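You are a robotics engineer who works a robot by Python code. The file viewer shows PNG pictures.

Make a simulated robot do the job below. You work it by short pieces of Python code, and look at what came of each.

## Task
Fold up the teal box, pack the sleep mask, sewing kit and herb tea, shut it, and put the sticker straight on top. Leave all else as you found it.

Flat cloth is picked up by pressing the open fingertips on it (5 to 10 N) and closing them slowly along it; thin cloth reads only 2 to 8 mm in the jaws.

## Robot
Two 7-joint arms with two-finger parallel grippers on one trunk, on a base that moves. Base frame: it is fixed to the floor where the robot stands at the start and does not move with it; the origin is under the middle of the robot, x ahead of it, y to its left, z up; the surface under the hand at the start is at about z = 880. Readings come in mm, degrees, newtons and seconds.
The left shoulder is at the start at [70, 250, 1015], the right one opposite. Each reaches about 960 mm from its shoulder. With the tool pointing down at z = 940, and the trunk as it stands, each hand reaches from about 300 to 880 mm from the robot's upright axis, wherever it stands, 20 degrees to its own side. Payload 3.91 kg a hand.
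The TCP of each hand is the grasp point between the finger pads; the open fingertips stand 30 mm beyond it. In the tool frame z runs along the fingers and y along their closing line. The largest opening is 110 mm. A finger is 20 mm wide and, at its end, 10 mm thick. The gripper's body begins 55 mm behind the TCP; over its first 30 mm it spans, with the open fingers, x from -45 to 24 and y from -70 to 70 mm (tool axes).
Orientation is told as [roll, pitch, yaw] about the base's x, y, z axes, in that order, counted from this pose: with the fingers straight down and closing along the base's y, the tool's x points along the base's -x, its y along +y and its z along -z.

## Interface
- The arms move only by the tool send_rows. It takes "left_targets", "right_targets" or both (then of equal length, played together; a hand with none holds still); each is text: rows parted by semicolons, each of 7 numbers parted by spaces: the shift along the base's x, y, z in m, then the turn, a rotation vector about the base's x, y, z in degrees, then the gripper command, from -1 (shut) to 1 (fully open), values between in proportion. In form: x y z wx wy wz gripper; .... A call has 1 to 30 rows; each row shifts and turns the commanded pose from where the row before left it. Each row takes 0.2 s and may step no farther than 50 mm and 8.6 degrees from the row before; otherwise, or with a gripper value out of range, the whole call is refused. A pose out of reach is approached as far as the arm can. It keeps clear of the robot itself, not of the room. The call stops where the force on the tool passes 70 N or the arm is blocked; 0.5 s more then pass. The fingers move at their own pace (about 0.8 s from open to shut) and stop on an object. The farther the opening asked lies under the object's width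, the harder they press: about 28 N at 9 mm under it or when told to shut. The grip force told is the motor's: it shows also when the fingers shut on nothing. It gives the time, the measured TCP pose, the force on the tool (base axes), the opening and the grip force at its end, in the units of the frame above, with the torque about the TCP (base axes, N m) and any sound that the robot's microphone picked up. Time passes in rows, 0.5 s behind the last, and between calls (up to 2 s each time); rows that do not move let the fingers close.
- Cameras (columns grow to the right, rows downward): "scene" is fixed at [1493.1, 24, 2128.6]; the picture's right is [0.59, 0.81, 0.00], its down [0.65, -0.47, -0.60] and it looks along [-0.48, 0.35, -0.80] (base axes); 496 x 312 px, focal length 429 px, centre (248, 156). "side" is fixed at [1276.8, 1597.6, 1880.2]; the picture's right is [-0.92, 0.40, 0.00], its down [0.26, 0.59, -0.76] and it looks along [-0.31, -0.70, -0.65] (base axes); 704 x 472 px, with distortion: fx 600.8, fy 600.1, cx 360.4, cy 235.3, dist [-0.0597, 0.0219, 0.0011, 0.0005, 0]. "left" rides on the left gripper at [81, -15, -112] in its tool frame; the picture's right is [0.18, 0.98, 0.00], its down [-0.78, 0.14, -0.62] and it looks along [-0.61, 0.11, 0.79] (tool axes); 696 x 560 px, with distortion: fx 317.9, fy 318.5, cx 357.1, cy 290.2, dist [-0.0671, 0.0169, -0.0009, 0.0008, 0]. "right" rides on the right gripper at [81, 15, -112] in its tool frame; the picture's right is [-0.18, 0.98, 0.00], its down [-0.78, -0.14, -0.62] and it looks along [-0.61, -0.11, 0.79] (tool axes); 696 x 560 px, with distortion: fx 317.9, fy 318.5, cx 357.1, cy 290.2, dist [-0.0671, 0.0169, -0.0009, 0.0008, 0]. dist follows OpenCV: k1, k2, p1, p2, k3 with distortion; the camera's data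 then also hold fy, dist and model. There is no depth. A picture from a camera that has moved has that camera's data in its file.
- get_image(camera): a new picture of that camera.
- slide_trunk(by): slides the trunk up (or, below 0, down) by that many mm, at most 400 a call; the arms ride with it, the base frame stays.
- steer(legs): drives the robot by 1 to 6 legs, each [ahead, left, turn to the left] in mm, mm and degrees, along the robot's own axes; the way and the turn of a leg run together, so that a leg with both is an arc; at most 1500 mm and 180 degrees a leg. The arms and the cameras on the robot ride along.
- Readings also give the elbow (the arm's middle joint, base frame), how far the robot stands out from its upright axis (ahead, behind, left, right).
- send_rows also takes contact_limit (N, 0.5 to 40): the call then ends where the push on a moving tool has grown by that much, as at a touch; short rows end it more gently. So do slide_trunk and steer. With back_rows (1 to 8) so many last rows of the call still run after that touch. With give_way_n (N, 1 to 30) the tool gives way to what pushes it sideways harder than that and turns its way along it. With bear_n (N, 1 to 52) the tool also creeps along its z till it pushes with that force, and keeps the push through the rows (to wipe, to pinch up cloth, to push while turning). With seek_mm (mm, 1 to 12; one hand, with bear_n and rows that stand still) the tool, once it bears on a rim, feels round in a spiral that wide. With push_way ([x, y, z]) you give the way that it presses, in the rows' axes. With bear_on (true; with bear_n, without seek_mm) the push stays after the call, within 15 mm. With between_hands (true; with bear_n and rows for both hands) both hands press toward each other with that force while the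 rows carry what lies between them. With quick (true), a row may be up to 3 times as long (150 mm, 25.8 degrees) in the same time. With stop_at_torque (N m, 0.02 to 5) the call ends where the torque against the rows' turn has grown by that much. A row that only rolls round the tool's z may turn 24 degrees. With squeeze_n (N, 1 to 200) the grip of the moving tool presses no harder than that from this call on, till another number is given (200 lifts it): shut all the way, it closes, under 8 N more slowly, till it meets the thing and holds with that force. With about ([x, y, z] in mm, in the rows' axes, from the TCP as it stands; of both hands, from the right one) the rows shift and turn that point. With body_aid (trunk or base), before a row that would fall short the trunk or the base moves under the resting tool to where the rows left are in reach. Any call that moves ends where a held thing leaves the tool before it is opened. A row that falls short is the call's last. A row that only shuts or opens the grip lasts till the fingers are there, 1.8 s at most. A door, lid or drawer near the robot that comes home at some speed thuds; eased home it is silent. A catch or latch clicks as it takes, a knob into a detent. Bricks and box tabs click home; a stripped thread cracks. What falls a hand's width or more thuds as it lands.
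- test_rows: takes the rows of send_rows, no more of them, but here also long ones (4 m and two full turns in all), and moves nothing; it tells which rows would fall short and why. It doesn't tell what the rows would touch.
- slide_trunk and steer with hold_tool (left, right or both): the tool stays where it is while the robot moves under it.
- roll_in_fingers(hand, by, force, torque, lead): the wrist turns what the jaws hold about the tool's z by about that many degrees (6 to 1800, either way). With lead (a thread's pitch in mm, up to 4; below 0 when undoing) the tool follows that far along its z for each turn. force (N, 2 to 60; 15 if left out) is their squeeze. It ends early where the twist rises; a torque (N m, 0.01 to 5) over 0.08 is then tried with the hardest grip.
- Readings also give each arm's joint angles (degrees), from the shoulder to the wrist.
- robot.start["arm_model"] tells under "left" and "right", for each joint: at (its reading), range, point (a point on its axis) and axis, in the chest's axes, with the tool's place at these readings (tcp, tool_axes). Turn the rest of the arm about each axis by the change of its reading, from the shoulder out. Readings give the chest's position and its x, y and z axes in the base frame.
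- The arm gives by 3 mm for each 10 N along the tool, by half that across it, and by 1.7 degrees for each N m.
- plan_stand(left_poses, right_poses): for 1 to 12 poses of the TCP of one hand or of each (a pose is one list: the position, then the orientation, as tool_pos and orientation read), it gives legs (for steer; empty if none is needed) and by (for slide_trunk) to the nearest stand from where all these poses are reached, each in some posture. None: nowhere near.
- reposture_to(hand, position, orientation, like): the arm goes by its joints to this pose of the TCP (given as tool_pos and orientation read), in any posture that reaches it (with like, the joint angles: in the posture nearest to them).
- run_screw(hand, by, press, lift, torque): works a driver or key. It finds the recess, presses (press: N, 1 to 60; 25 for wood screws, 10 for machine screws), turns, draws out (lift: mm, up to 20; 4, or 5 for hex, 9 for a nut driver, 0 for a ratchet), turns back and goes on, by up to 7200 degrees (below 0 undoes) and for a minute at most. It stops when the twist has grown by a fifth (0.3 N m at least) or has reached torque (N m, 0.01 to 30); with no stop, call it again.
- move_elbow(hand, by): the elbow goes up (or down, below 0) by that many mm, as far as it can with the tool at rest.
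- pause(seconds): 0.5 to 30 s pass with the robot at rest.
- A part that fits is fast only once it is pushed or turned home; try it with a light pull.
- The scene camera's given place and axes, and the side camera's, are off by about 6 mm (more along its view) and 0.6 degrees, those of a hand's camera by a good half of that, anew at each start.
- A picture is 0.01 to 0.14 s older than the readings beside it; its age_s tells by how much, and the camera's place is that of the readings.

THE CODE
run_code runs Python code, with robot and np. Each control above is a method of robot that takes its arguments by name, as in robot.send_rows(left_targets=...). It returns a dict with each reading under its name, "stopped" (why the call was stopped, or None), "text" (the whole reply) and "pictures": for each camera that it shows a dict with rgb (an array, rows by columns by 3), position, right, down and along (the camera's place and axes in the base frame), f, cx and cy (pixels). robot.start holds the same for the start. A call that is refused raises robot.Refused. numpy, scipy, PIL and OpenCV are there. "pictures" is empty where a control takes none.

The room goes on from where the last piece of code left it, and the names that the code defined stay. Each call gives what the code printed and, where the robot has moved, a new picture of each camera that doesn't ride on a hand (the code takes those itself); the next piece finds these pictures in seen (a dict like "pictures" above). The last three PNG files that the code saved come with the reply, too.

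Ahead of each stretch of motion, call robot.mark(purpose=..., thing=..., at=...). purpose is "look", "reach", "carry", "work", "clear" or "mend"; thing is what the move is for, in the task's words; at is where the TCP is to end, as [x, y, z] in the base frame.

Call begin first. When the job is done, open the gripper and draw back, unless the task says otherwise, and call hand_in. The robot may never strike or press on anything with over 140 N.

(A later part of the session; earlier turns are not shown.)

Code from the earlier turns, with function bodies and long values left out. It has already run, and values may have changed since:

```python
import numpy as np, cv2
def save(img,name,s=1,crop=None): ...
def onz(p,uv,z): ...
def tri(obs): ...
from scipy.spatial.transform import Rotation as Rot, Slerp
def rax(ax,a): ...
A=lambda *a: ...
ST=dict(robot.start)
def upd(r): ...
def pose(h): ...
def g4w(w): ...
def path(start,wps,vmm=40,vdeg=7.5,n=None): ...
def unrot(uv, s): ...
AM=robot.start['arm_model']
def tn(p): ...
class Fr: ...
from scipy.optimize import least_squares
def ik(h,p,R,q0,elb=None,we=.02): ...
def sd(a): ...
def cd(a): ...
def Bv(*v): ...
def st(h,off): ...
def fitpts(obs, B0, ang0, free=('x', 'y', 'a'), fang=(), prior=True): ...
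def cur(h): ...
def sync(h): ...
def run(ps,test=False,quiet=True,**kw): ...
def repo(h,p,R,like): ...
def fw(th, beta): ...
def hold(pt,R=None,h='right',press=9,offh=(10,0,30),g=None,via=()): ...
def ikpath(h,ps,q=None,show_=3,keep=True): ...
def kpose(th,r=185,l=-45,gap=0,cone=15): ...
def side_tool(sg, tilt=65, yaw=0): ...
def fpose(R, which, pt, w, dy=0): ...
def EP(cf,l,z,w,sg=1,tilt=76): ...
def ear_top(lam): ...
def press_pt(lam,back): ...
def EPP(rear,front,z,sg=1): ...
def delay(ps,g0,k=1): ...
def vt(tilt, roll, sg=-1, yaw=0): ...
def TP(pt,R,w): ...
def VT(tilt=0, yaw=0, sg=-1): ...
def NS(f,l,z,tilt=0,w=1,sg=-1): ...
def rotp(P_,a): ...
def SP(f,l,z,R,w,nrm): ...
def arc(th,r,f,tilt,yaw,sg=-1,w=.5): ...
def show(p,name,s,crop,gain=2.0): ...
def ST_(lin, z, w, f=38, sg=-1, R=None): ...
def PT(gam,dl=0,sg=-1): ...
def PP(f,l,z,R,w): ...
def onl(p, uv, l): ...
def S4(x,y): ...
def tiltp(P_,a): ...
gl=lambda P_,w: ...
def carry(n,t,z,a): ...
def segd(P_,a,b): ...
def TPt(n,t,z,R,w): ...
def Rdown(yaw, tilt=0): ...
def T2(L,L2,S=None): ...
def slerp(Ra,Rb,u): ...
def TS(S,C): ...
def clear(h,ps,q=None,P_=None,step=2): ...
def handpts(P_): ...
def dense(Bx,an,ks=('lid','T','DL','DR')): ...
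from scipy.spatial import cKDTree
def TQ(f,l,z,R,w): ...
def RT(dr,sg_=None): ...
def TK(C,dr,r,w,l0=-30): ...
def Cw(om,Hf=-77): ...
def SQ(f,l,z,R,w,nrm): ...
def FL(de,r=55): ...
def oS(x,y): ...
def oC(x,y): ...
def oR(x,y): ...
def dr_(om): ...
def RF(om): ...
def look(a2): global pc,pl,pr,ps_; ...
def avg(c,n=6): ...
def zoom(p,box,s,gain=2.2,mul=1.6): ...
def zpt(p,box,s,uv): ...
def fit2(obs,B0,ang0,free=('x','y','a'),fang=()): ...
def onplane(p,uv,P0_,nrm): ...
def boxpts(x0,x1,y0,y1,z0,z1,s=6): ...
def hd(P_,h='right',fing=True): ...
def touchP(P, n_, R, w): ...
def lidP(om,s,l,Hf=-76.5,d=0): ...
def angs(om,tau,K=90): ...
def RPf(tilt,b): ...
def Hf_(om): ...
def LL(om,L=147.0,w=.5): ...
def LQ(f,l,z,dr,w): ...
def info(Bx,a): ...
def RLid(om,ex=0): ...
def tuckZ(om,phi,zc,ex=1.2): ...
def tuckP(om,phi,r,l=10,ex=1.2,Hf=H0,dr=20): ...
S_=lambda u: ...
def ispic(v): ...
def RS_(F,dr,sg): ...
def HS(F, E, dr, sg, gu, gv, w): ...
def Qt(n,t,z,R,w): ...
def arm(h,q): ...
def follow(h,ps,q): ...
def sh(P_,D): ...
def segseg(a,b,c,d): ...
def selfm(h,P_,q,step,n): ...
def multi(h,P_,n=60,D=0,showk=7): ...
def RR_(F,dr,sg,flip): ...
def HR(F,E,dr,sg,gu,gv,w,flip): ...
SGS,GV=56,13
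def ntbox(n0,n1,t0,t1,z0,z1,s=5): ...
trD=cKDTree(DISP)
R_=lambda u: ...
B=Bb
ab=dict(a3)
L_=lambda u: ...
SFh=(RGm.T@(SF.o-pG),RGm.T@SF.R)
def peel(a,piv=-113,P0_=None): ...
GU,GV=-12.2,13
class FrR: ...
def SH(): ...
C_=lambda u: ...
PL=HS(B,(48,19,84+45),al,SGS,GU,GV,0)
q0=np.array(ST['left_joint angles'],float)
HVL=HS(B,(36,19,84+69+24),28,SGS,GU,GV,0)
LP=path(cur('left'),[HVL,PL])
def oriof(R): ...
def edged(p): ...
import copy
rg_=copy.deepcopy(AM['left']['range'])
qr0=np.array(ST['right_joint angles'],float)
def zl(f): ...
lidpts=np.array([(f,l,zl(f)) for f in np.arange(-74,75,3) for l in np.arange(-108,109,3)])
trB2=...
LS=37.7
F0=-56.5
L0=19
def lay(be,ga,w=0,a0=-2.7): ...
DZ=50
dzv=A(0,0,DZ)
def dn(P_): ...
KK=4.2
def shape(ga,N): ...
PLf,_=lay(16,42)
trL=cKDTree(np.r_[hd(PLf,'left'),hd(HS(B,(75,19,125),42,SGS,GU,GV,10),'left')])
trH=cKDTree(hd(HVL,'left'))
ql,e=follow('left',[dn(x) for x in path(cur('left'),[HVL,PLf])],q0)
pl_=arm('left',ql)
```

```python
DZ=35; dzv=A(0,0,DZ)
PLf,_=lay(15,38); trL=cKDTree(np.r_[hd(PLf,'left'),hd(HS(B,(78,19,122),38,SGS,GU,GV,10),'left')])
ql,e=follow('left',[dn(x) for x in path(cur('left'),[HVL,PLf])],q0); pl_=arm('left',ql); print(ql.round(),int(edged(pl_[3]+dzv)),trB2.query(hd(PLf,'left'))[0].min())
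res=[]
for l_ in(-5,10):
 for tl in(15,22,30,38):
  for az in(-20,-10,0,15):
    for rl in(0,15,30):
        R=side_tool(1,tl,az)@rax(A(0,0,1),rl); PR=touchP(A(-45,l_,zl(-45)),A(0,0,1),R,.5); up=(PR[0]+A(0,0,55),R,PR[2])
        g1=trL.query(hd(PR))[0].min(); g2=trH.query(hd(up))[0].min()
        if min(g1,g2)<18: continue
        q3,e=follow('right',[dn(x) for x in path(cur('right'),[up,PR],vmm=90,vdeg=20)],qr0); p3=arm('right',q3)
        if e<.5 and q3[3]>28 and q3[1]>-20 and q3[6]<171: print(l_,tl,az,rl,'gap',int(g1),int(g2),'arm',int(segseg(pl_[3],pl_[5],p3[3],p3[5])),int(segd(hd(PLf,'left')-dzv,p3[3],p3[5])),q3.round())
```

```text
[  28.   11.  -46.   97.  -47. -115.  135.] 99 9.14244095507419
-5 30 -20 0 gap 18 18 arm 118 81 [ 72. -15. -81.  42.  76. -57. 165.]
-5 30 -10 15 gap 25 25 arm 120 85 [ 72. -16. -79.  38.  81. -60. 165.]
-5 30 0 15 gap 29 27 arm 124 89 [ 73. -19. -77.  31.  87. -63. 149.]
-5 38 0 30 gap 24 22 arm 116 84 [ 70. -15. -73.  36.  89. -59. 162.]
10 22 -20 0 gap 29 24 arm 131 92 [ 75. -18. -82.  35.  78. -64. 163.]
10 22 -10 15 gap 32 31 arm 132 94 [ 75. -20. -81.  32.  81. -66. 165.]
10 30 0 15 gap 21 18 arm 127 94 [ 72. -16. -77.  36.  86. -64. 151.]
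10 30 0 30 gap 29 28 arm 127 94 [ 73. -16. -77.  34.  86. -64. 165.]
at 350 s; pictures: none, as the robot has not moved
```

```python
robot.mark(purpose='carry',thing='sticker',at=PLf[0].round().tolist())
r=upd(robot.slide_trunk(by=35)); sync('left'); sync('right')
RPN=side_tool(1,28,-5)@rax(A(0,0,1),20); PR=touchP(A(-45,10,zl(-45)),A(0,0,1),RPN,.5)
HVR=(PR[0]+Bv(-12,6,66),RPN,PR[2])
LP=path(cur('left'),[HVL],vdeg=7.5); N=len(LP)+2
LP=path(cur('left'),[HVL],n=N-1); LP+=[HVL]
RPs=path(cur('right'),[(HVR[0]+Bv(-25,70,45),slerp(cur('right')[1],RPN,.75),PR[2]),HVR],n=N)
o=[]
for a,b in zip(LP,RPs):
    S_1=FrR(a[0]+a[1]@SFh[0],a[1]@SFh[1]); stp=S_1.w([(u,v,np.interp(-u,[38,113],[0,-18])) for u in np.linspace(-112,0,12) for v in np.linspace(-37,37,8)])
    tr=cKDTree(hd(b)); o.append((int(tr.query(hd(a,'left'))[0].min()),int(tr.query(stp)[0].min()),int(trB2.query(stp)[0].min())))
print(o)
run({'left':LP,'right':RPs},test=True)
run({'left':LP+path(HVL,[PLf])+[PLf]*3,'right':RPs+[HVR]*len(path(HVL,[PLf]))+path(HVR,[PR],n=3)},test=True);
```

```text
[(304, 243, 80), (278, 224, 76), (254, 205, 71), (226, 184, 66), (195, 163, 62), (166, 143, 57), (138, 126, 53), (114, 112, 48), (93, 98, 44), (73, 86, 40), (55, 76, 35), (38, 61, 31), (35, 47, 27), (30, 35, 23), (32, 23, 23)]
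15 rows; every row is in reach
20 rows; every row is in reach
at 351 s; pictures: scene, side
```

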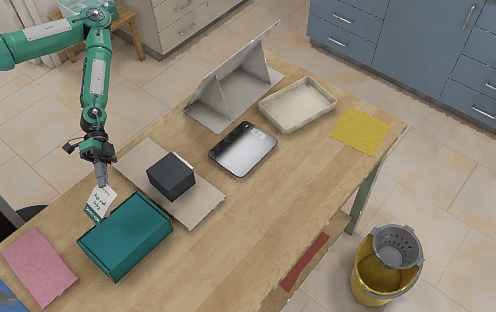

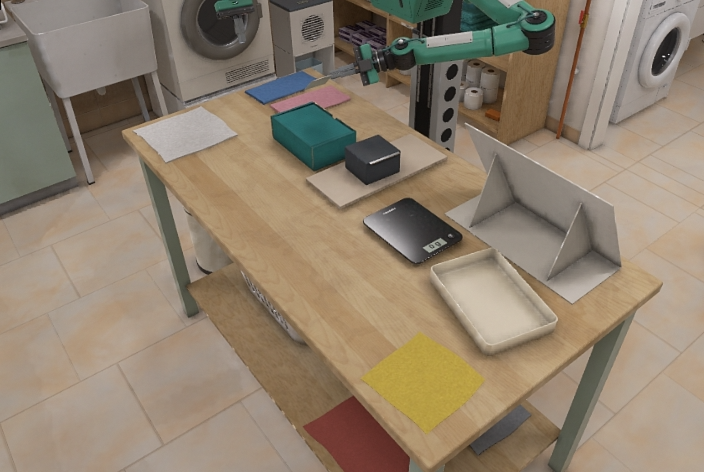

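```python
HV2=(HVL[0]+A(0,0,6),HVL[1],HVL[2]); HVR=(PR[0]+Bv(-14,4,72),RPN,PR[2])
def ease(ps,N,p=1.35):
    idx=(1-(1-np.linspace(0,1,N+1)[1:])**p)*len(ps); return [ps[min(len(ps)-1,max(0,int(round(i))-1))] for i in idx]
LP=ease(path(cur('left'),[HV2],n=400),17,1.25)
RPs=ease(path(cur('right'),[(HVR[0]+Bv(-25,70,45),slerp(cur('right')[1],RPN,.75),PR[2]),HVR],n=400),17,1.1)
robot.mark(purpose='carry',thing='sticker',at=PLf[0].round().tolist())
r=run({'left':LP,'right':RPs})
print(ST['left_joint angles'],tn(A(*ST['left_elbow'])).round(),int(edged(A(*ST['left_elbow']))),B.R.T@(pose('left')[0]-HV2[0]).round(1),np.degrees(Rot.from_matrix(B.R.T@pose('left')[1]@HVL[1].T@B.R).as_rotvec()).round(2),ST['left_width'],ST['left_wrist_force'])
print(ST['right_joint angles'],B.R.T@(pose('right')[0]-HVR[0]).round(1),ST['chest position'])
pl,pr,ps_,pc=avg('left',3),avg('right',3),avg('side',3),avg('scene',3)
show(pl,'l.png',1.6,None,1.2); show(pr,'r.png',1.6,None,1.2); save(zoom(ps_,(240,40,440,180),6,1.0,1.3),'s.png')
```

```text
[31.2, 10.2, -44.2, 102.5, -52.7, -114.3, 134.0] [-43. -76. 971.] 100 [0.46146633 1.12563263 0.        ] [ 0.19 -0.27 -0.12] 0.5 [-0.7, -0.2, 0.8]
[78.5, -13.6, -76.2, 41.5, 84.7, -67.9, 166.8] [ 0.40353531  0.4209029  -0.6       ] [215.6, -340.2, 1302.3]
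at 356 s; pictures: scene, side, l.png, r.png, s.png
```

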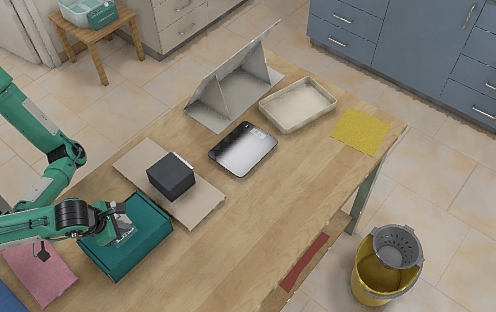

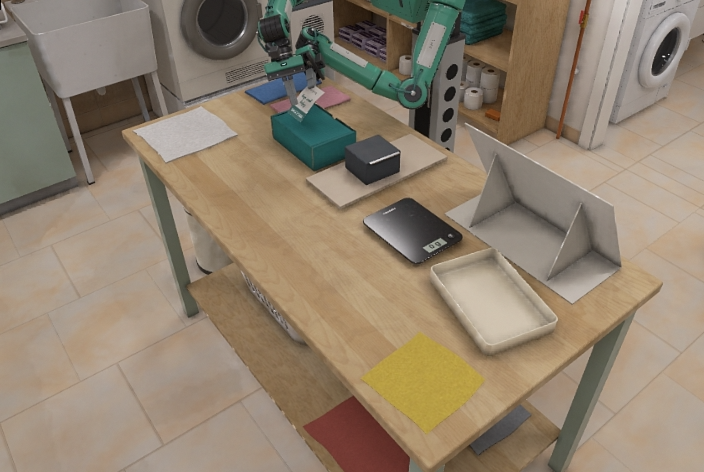

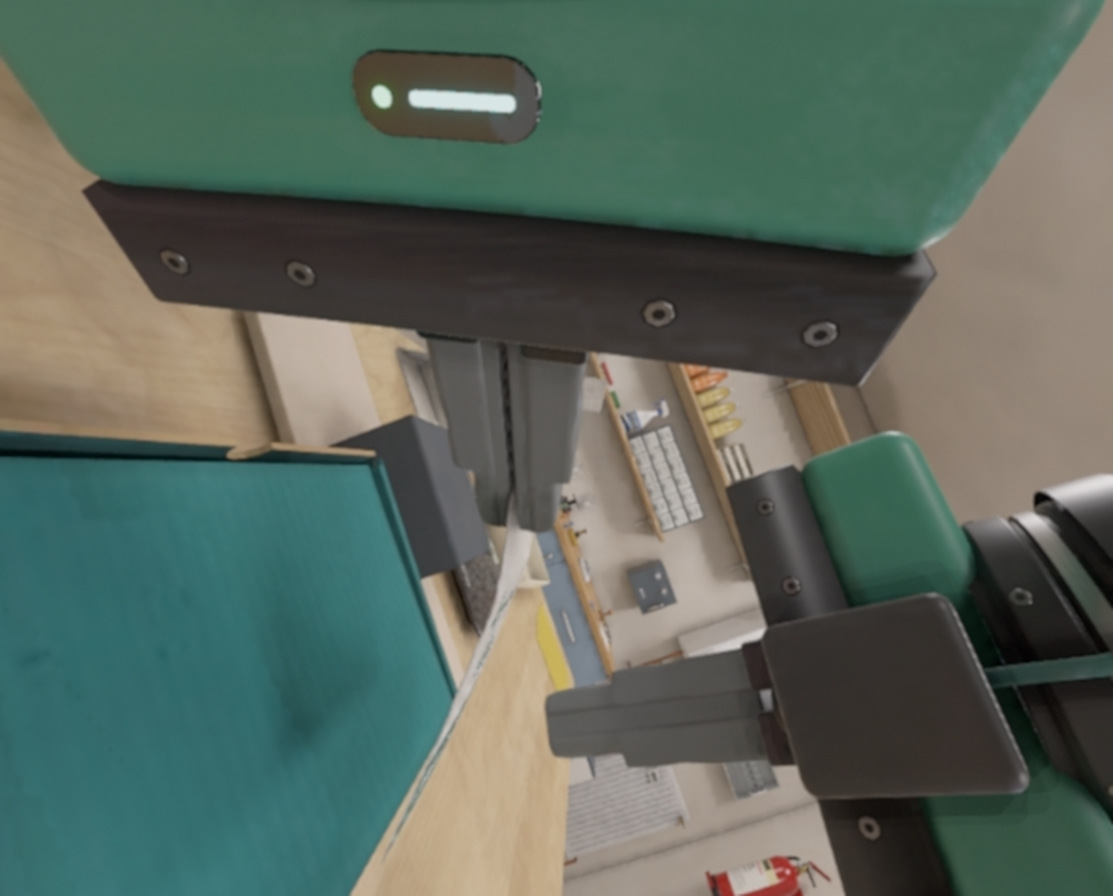

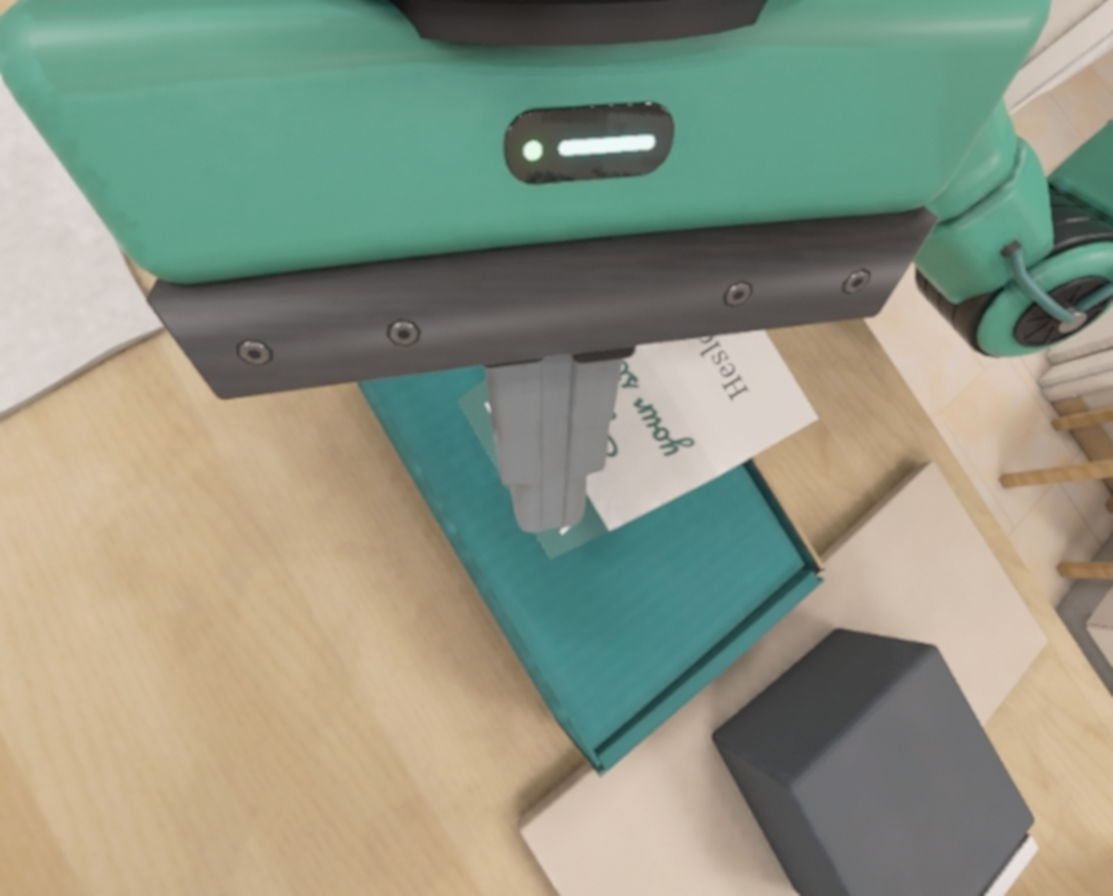

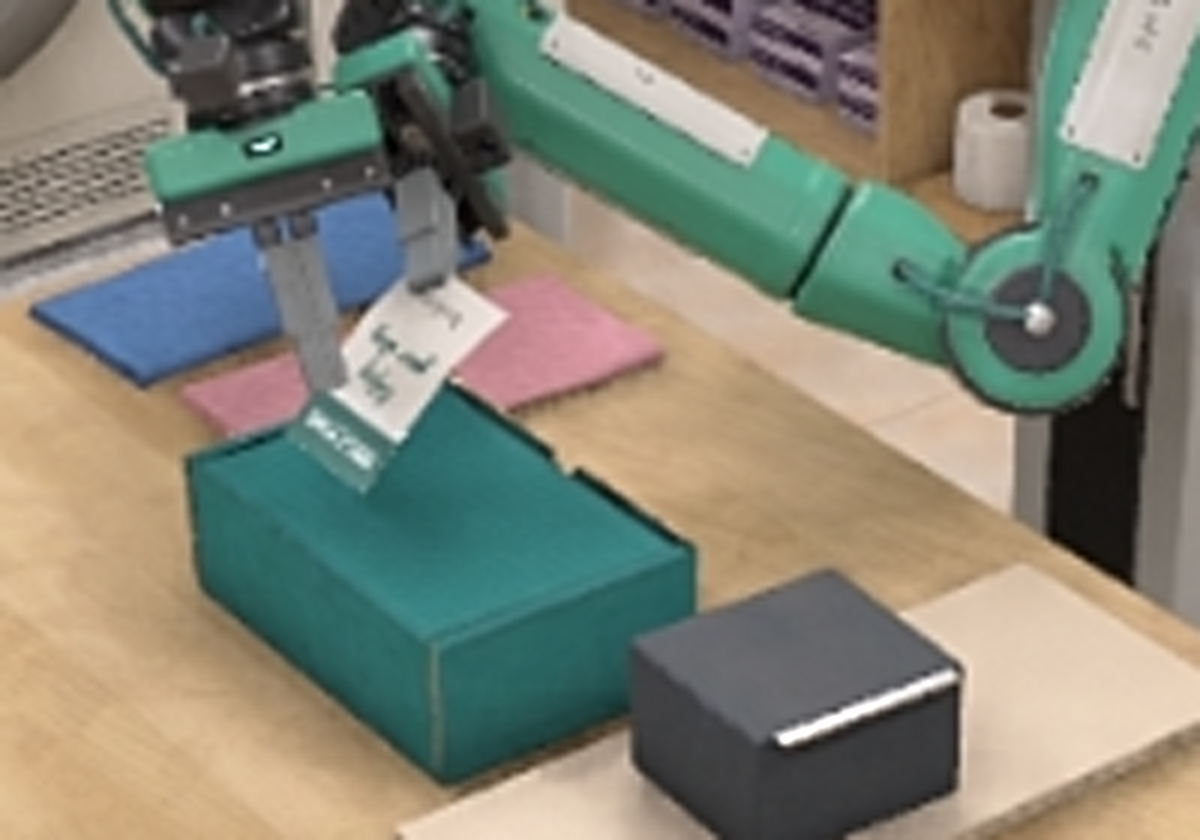

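```python
R_=lambda u:unrot(u,1.6); S_=lambda u:zpt(ps_,(240,40),6,u)
obs=[(pr,R_((603,772)),'OR',-77,-196,.4,1),(pr,R_((823,580)),'OR',77,-196,.4,1),(pr,R_((598,756)),'lid',-156,-107,.4,1),(pr,R_((807,567)),'lid',-304,-107,.4,1),(pl,R_((374,455)),'F',154.3,-116,1.5,1),(pl,R_((274,447)),'F',154.3,-11,1.5,.7),(pl,R_((228,455)),'F',143,0,1.5,.1)]
obs+=[(ps_,S_(u),pn,f_,l_,z_,2) for u,pn,f_,l_,z_ in [((695,548),'OR',77,-196,.4),((437,645),'OR',-77,-196,.4),((447,785),'OR',-77,-117.5,.4),((200,583),'K',-76,114.5,.4),((186,460),'OL',-77,196,.4)]]
Bn,a3=fit2(obs,B,ab,fang=())
print('rear edge',B.b(onz(pr,[R_(u) for u in [(362,386),(470,556),(575,727)]],880+83.5)).round(1))
print('left rim outer',B.b(onz(pr,[R_(u) for u in [(603,772),(715,674),(823,580)]],880+83)).round(1))
S1=SH(); print('hand model',B.b(S1.w([(0,-37.3,0),(-112.3,-37.3,-17.7),(-112.3,37.3,-17.7)])).round(1))
for nm,o in [('free left',[(pr,R_((817,418))),(ps_,S_((510,316)))]),('far left',[(pr,R_((551,558))),(ps_,S_((366,494)))]),('far right',[(pr,R_((461,403))),(pl,R_((386,866)))])]:
    X,e=tri(o); print(nm,B.b(X).round(1),e,S1.b(X).round(1))
zf=B.b(S1.w((-112.3,0,-17.7)))[2]
print('far edge at model height',B.b(onz(pr,[R_((551,558)),R_((461,403))],880+zf)).round(1), 'free left',B.b(onz(pr,[R_((817,418))],S1.w((0,-37.3,0))[2])).round(1))
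save(zoom(pr,(260,190,540,500),3.5,1.3,1.3),'r.png')
```

```text
pose [775.4  63.5 880. ] 192.71 pitch 0 roll 0 in B [0.9 0.2 0. ] {} 
res [[-1.0, -2.6], [-2.1, -0.3], [-0.5, 3.8], [0.3, 2.3], [-3.3, -0.1], [-3.1, 1.0], [-6.7, 0.3], [-0.4, 0.1], [-0.9, 0.8], [-0.9, 0.2], [-0.1, 1.2], [-0.9, -0.9]]
rear edge [[-80.4  88.6  83.5]
 [-77.2  -3.6  83.5]
 [-76.4 -92.6  83.5]]
left rim outer [[ -76.2 -116.4   83. ]
 [  -6.5 -116.    83. ]
 [  74.6 -117.2   83. ]]
hand model [[ 37.1 -17.7 181.6]
 [-53.5 -17.4 113. ]
 [-53.2  57.2 112.9]]
free left [ 39.2 -22.4 180. ] [0.9, 0.9] [  1.1 -42.   -2.5]
far left [-50.3 -21.  111.6] [1.5, 1.5] [-110.2  -40.9  -20.4]
far right [-52.4  54.6 113. ] [1.9, 1.9] [-111.6   34.6  -17.9]
far edge at model height [[-52.1 -20.1 112.9]
 [-50.8  53.6 112.9]] free left [[ 36.4 -21.8 181.6]]
at 356 s; pictures: r.png
```

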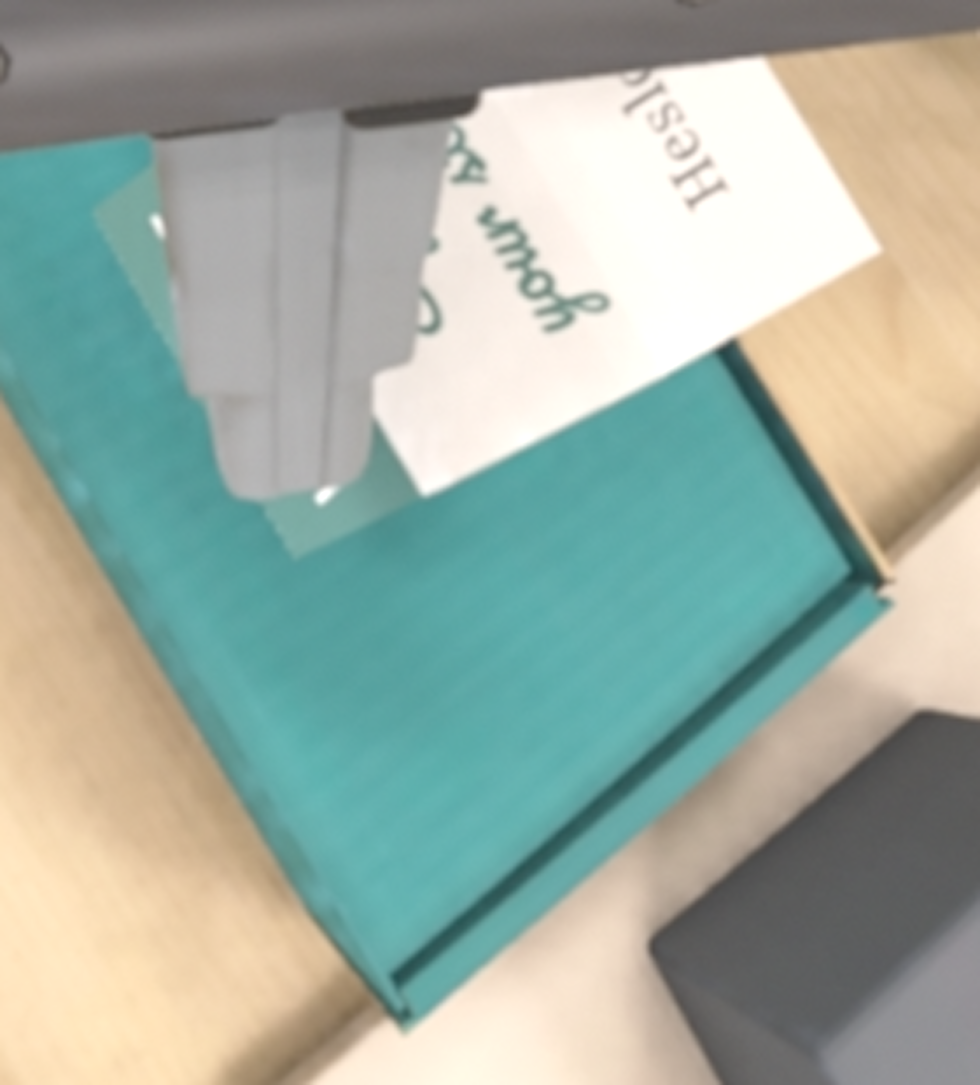

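```python
BS=Fr(B.w((0.5,1.0,0)),B.a+0.8)
def layS(be,ga,a0,w=0,dz=0,df=0):
    E=(F0+df+LS*(cd(a0)+cd(be)+cd(ga)),L0,zl(F0)+.3+dz+LS*(sd(a0)+sd(be)+sd(ga))); return HS(BS,E,ga,SGS,GU,GV,w)
LP=[layS(41.3,28,44.5,dz=dz) for dz in(18,7,0)]
for ga,N in[(28,.45),(30,.9),(32,1.35),(34,1.7),(36,2.0),(38,2.25)]:
    be,a=shape(ga,N); print(ga,be.round(1),a.round(1),end=' | '); LP.append(layS(be,ga,max(a,-2.7)))
LP.append(layS(14.5,38,-2.7)); PLf=LP[-1]
print([B.b(P_[0]+P_[1]@A(0,0,30)).round().tolist() for P_ in LP],[int(trB2.query(hd(P_,'left'))[0].min()) for P_ in LP])
robot.mark(purpose='carry',thing='sticker',at=PLf[0].round().tolist())
r=run({'left':LP})
print(ST['left_joint angles'],int(edged(A(*ST['left_elbow']))),B.R.T@(pose('left')[0]-PLf[0]).round(1),np.degrees(Rot.from_matrix(B.R.T@pose('left')[1]@PLf[1].T@B.R).as_rotvec()).round(2),ST['left_width'],ST['left_wrist_force'])
pl,pr,ps_=avg('left',3),avg('right',3),avg('side',3)
show(pl,'l.png',1.6,None,1.2); save(zoom(pr,(220,190,540,500),3.2,1.3,1.3),'r.png'); save(zoom(ps_,(255,60,375,175),8,1.0,1.3),'s.png')
```

```text
28 36.0 36.3 | 30 31.4 28.3 | 32 26.0 18.8 | 34 21.8 11.2 | 36 18.3 4.9 | 38 15.8 0.1 | [[21.0, 33.0, 166.0], [21.0, 33.0, 155.0], [21.0, 33.0, 148.0], [27.0, 33.0, 141.0], [31.0, 33.0, 135.0], [35.0, 33.0, 126.0], [37.0, 34.0, 120.0], [38.0, 34.0, 114.0], [38.0, 34.0, 110.0], [38.0, 34.0, 108.0]] [35, 24, 17, 10, 9, 10, 10, 10, 9, 8]
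[18.3, -3.1, -28.8, 97.4, -66.2, -100.7, 124.6] 122 [ 1.15652136 -0.7761819   0.8       ] [-0.01  0.12  0.18] 0.5 [-0.4, 0.3, -0.5]
at 358 s; pictures: scene, side, l.png, r.png, s.png
```

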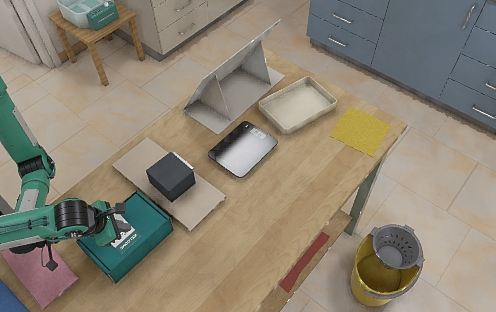

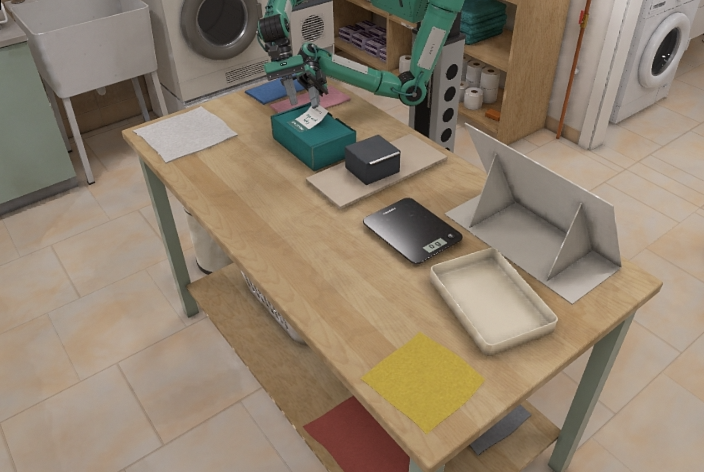

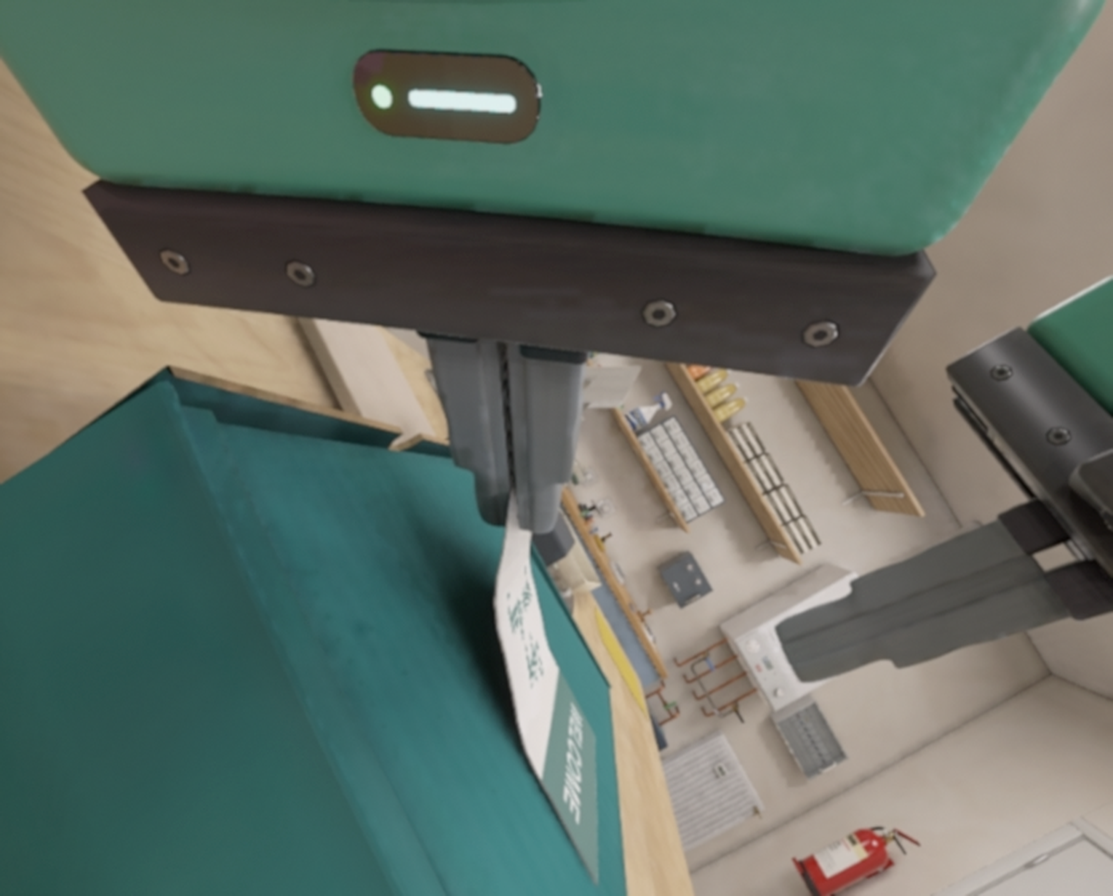

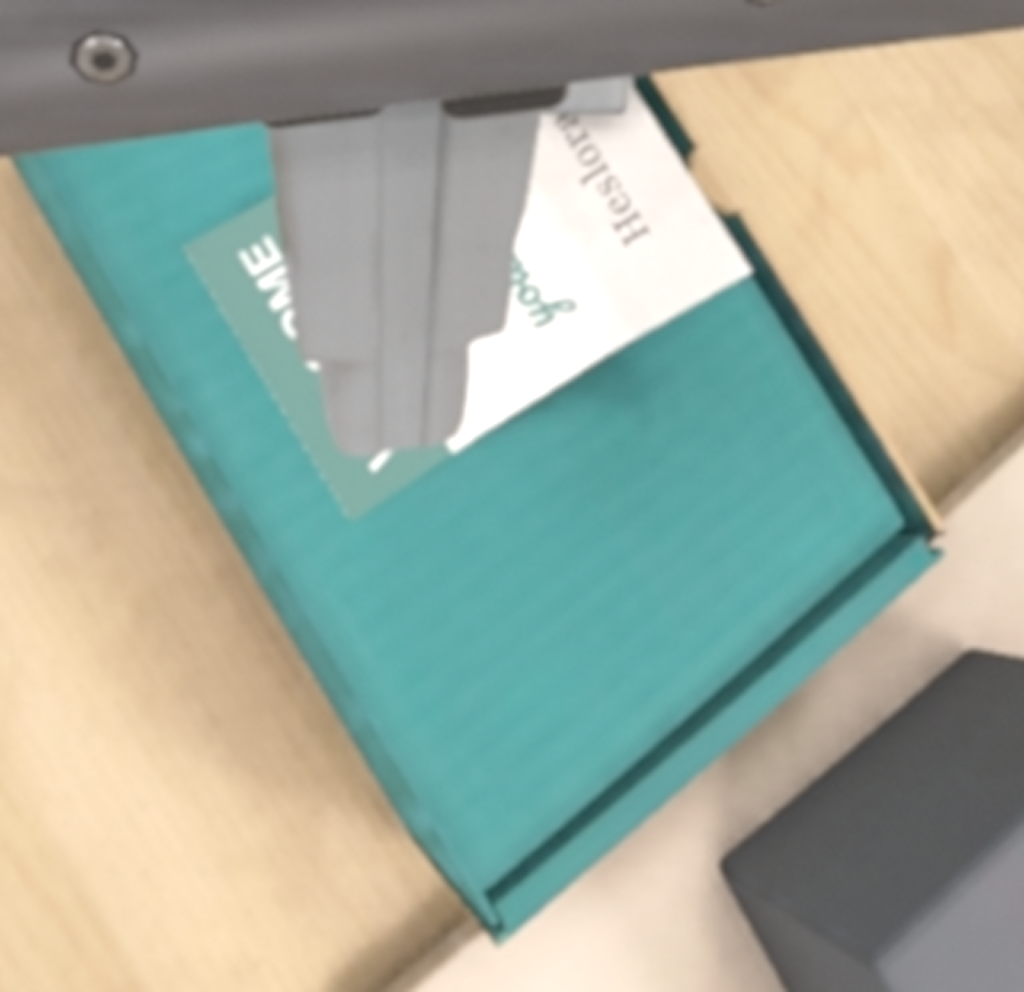

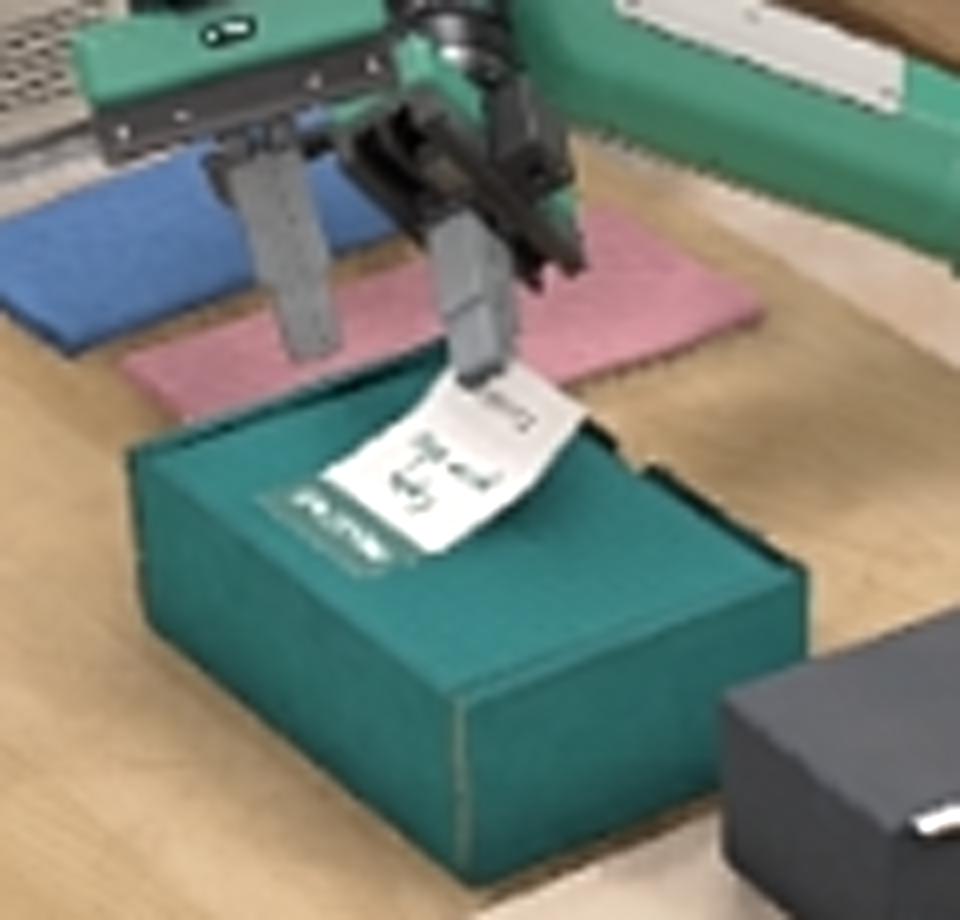

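```python
R_=lambda u:zpt(pr,(220,190),3.2,u)
a_=B.b(onz(pr,[R_((183,247)),R_((352,520))],880+84.2)); print(a_.round(1),'yaw',np.degrees(np.arctan2(-(a_[0,0]-a_[1,0]),a_[0,1]-a_[1,1])).round(2),'centre l',a_[:,1].mean().round(1))
S1=SH(); b_=B.b(onz(pr,[R_((754,273))],S1.w((0,-37.3,0))[2]))[0]; print(b_.round(1),'yaw',np.degrees(np.arctan2(b_[1]-a_[1,1],b_[0]-a_[1,0])).round(2), B.b(S1.w((0,-37.3,0))).round(1))
print('rim outer',B.b(onz(pr,[R_((499,943)),R_((944,551))],880+83)).round(1),'lid corners',B.b(onz(pr,[R_((487,897))],880+84.8)).round(1),B.b(onz(pr,[R_((902,523))],880+78)).round(1))
print('rear edge',B.b(onz(pr,[R_(u) for u in [(16,156),(200,447),(400,762)]],880+83.5)).round(1))
```

```text
[[-58.2  54.3  84.2]
 [-57.  -20.   84.2]] yaw 0.9 centre l 17.1
[ 48.4 -20.8 115.1] yaw -0.4 [ 50.5 -18.  115.1]
rim outer [[ -77.8 -116.7   83. ]
 [  75.6 -116.7   83. ]] lid corners [[ -74.9 -106.1   84.8]] [[  72.3 -105.8   78. ]]
rear edge [[-80.8  92.   83.5]
 [-78.   12.4  83.5]
 [-75.8 -70.9  83.5]]
at 358 s; pictures: none, as the robot has not moved
```

```python
PR=touchP(A(-42,12,zl(-42)),A(0,0,1),RPN,.5)
up=lambda P_,d:(P_[0]+A(0,0,d),P_[1],P_[2])
print(cKDTree(hd(pose('left')+(-1,),'left')).query(hd(PR))[0].min().round())
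robot.mark(purpose='work',thing='sticker',at=PR[0].round().tolist())
r=run({'right':path(cur('right'),[up(PR,7)],n=3)})
r=run({'right':[up(PR,2),up(PR,-2),up(PR,-6),up(PR,-9),up(PR,-11.5)]},contact_limit=5,back_rows=1); sync('left')
st('right',(0,0,30)); print((pose('right')[0]-PR[0]).round(1),ST['right_joint angles']); st('left',(0,0,30))
pl=avg('left',3); show(pl,'l.png',1.6,None,1.2)
```

```text
22.0
  > stopped in row 5 (right hand): the force on the tool changed by as much as was asked; the commanded pose now lies on the row's line, as far along as the tool got
right tip [-34.9   2.   85.7] F [-0.2 -0.5  1.5] w 0.0 stopped in row 5 (right hand): the force on the tool changed by as much as was asked; the commanded pose now lies on the row's line, as far along as the tool got
[-1.4 -1.8 -2.9] [72.4, -13.7, -79.1, 41.3, 82.9, -62.9, 166.0]
left tip [ 39.   32.9 108.3] F [-0.3  0.1 -0.7] w 0.5 stopped in row 5 (right hand): the force on the tool changed by as much as was asked; the commanded pose now lies on the row's line, as far along as the tool got
at 361 s; pictures: scene, side, l.png
```

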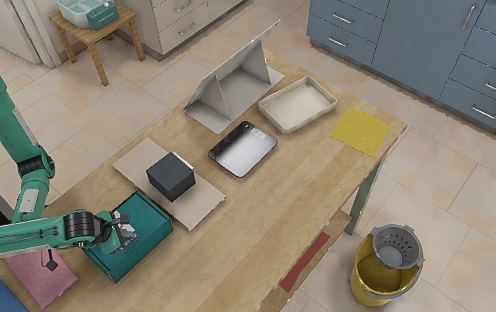

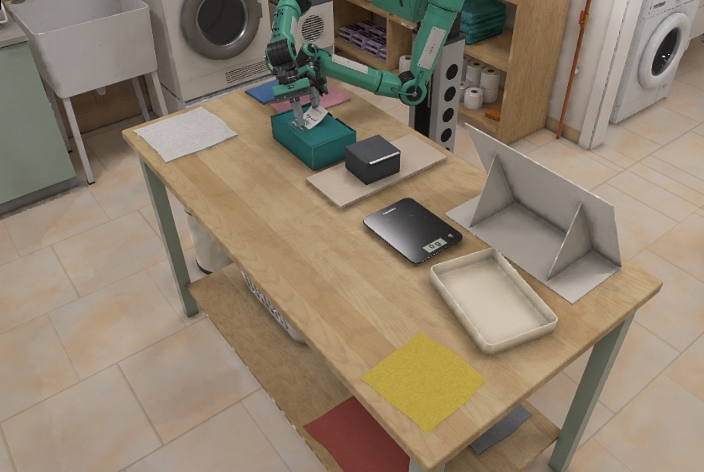

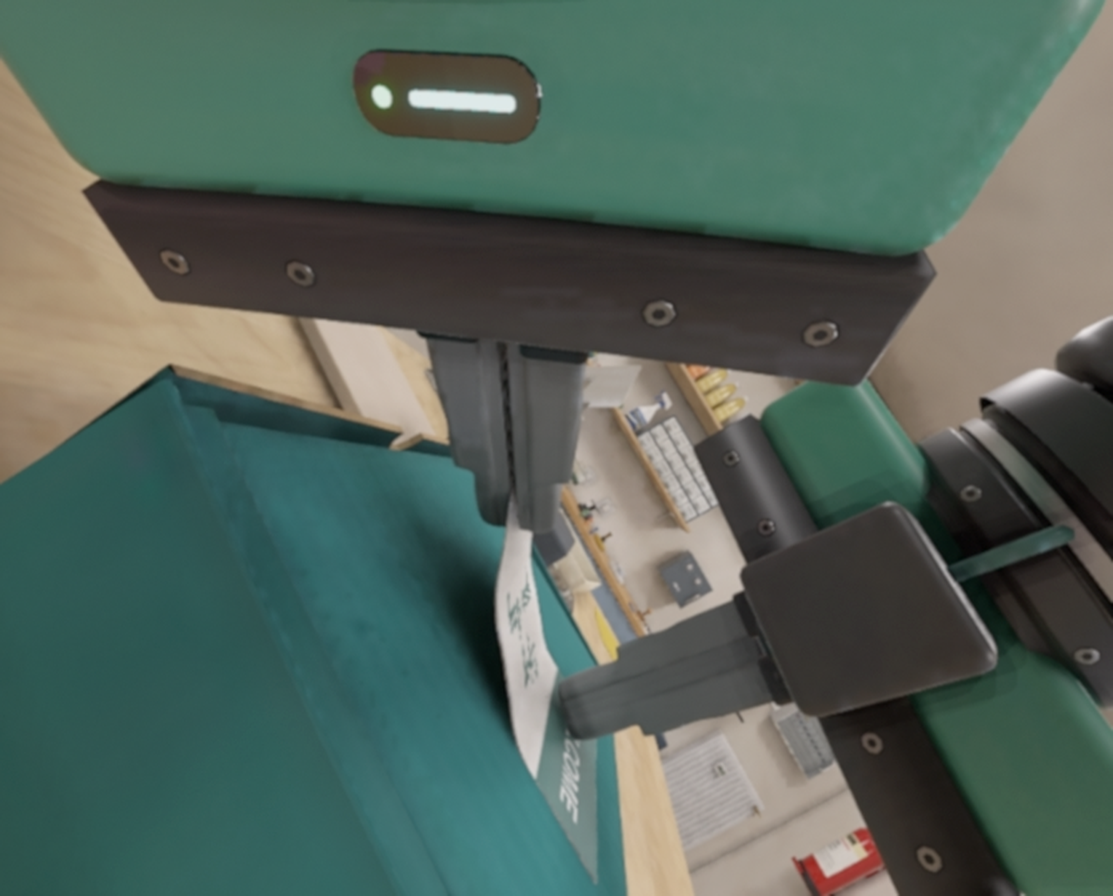

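```python
pL_,RL_,_=cur('left'); u_=B.R@A(cd(38),0,sd(38)); n_=B.R@A(-sd(38),0,cd(38))
Rout=rax(A(0,0,1),-50)@RL_
OUT=TQ(170,-40,215,Rout,70)
LP=[(pL_,RL_,-1.),(pL_+2.5*n_,RL_,g4w(9)),(pL_+2.5*n_+8*u_,RL_,g4w(10)),(pL_+2*n_+20*u_,RL_,g4w(10)),(pL_+1*n_+36*u_,RL_,g4w(10))]
LP+=path(LP[-1],[TQ(105,25,158,slerp(RL_,Rout,.2),20),OUT],vdeg=7)
pR_,RR_0,_=cur('right'); PRp=(pR_-A(0,0,2.5),RR_0,g4w(.5))
q=np.array(ST['left_joint angles'],float); o=[]
for P_ in LP:
    q,e=ik('left',P_[0],P_[1],q); o.append((int(edged(arm('left',q)[3])),int(trB2.query(hd(P_,'left'))[0].min()),int(cKDTree(hd(P_,'left')).query(hd(PRp))[0].min())))
print(o,q.round(),tn(arm('left',q)[3]).round())
run({'left':LP,'right':[PRp]*len(LP)},test=True);
```

```text
[(125, 9, 19), (123, 9, 17), (126, 17, 20), (129, 26, 22), (135, 33, 23), (155, 48, 34), (174, 67, 52), (189, 78, 64), (206, 91, 77), (223, 103, 90), (243, 115, 104), (241, 128, 119), (291, 140, 136)] [ 17.  61. -48. 144. -19. -84. 136.] [-182.  207. 1107.]
13 rows; left hand would fall short: row 12, 13 (row 12: joint 4 at its end (1 is at the shoulder); short by 11.0 mm and 3.0 degrees; the last pose is in reach with the trunk moved by 100.0 mm; with body_aid the robot looks for a place from which the rows are in reach)
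at 361 s; pictures: scene, side
```

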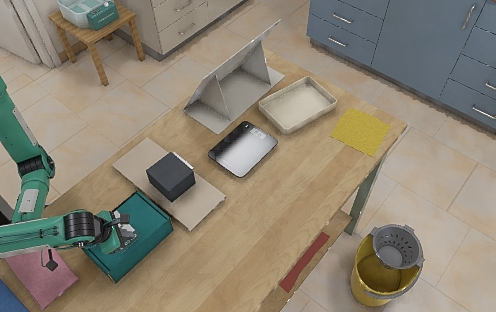

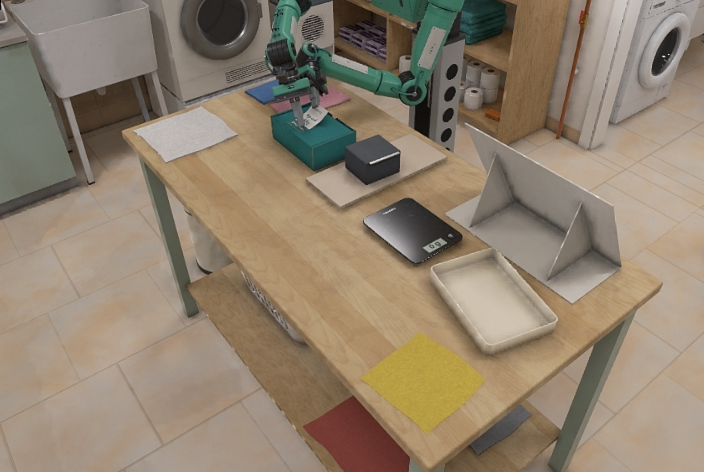

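```python
PF=touchP(A(48,35,zl(48)),A(0,0,1),RPN,.5); trF=cKDTree(np.r_[hd(PF),hd(up(PF,15))])
LP0=LP[:5]
for f_,l_,z_,yw in[(160,-20,170,-35),(165,-60,160,-35),(175,-30,150,-30),(160,-70,165,-45),(180,-60,150,-40)]:
    Rout=rax(A(0,0,1),yw)@RL_; OUT=TQ(f_,l_,z_,Rout,70)
    LPx=LP0+path(LP0[-1],[TQ(108,22,150,slerp(RL_,Rout,.2),20),OUT],vdeg=7)
    q,e=follow('left',LPx,np.array(ST['left_joint angles'],float)); pts=arm('left',q)
    print((f_,l_,z_,yw),q.round(),round(e,1),tn(pts[3]).round(),'gap to right',int(trF.query(hd(OUT,'left'))[0].min()),'box',int(trB2.query(hd(OUT,'left'))[0].min()),'disp',int(trD.query(hd(OUT,'left'))[0].min()),end=' ')
    run({'left':LPx,'right':[PRp]*len(LPx)},test=True)
```

```text
(160, -20, 170, -35) [ -3.  23. -26. 141. -39. -86. 108.] 0.0 [-261.   14.  931.] gap to right 31 box 108 disp 155 11 rows; every row is in reach
(165, -60, 160, -35) [ -8.  28. -20. 141. -34. -81. 111.] 0.0 [-289.   50.  949.] gap to right 63 box 108 disp 123 11 rows; every row is in reach
(175, -30, 150, -30) [ -6.  22. -27. 139. -45. -87. 112.] 0.0 [-280.   10.  930.] gap to right 48 box 114 disp 152 10 rows; every row is in reach
(160, -70, 165, -45) [-12.  37. -14. 143. -22. -71. 111.] 0.0 [-307.  104.  985.] gap to right 68 box 105 disp 109 12 rows; every row is in reach
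(180, -60, 150, -40) [-14.  34. -19. 143. -31. -75. 114.] 0.0 [-317.   83.  972.] gap to right 71 box 118 disp 127 11 rows; every row is in reach
at 361 s; pictures: scene, side
```

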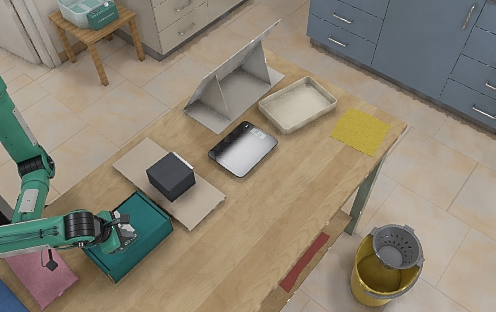

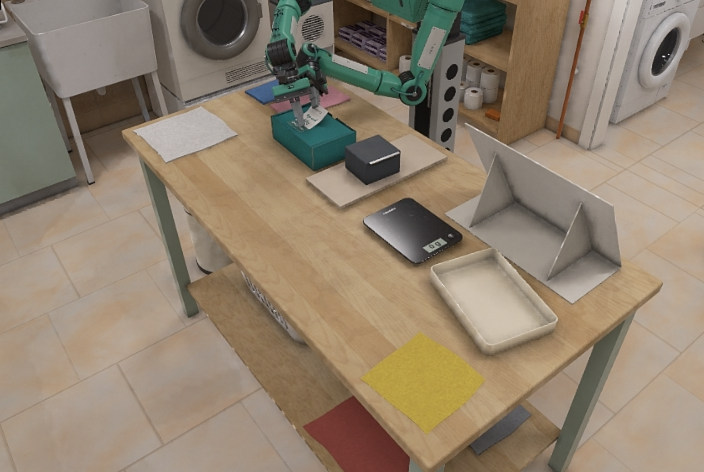

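```python
robot.mark(purpose='clear',thing='sticker',at=LP0[-1][0].round().tolist())
r=run({'left':LP0,'right':[PRp]*len(LP0)})
st('right',(0,0,30)); st('left',(0,0,30))
pl,pr,ps_=avg('left',3),avg('right',3),avg('side',3)
show(pl,'l.png',1.6,None,1.2); show(pr,'r.png',1.6,None,1.2); save(zoom(ps_,(255,60,375,175),8,1.0,1.3),'s.png')
```

```text
right tip [-34.9   2.3  85.4] F [ 0.  -0.4  6.1] w 0.0 None
left tip [ 65.3  32.7 131.8] F [ 0.1 -0.4  0.3] w 10.2 None
at 362 s; pictures: scene, side, l.png, r.png, s.png
```

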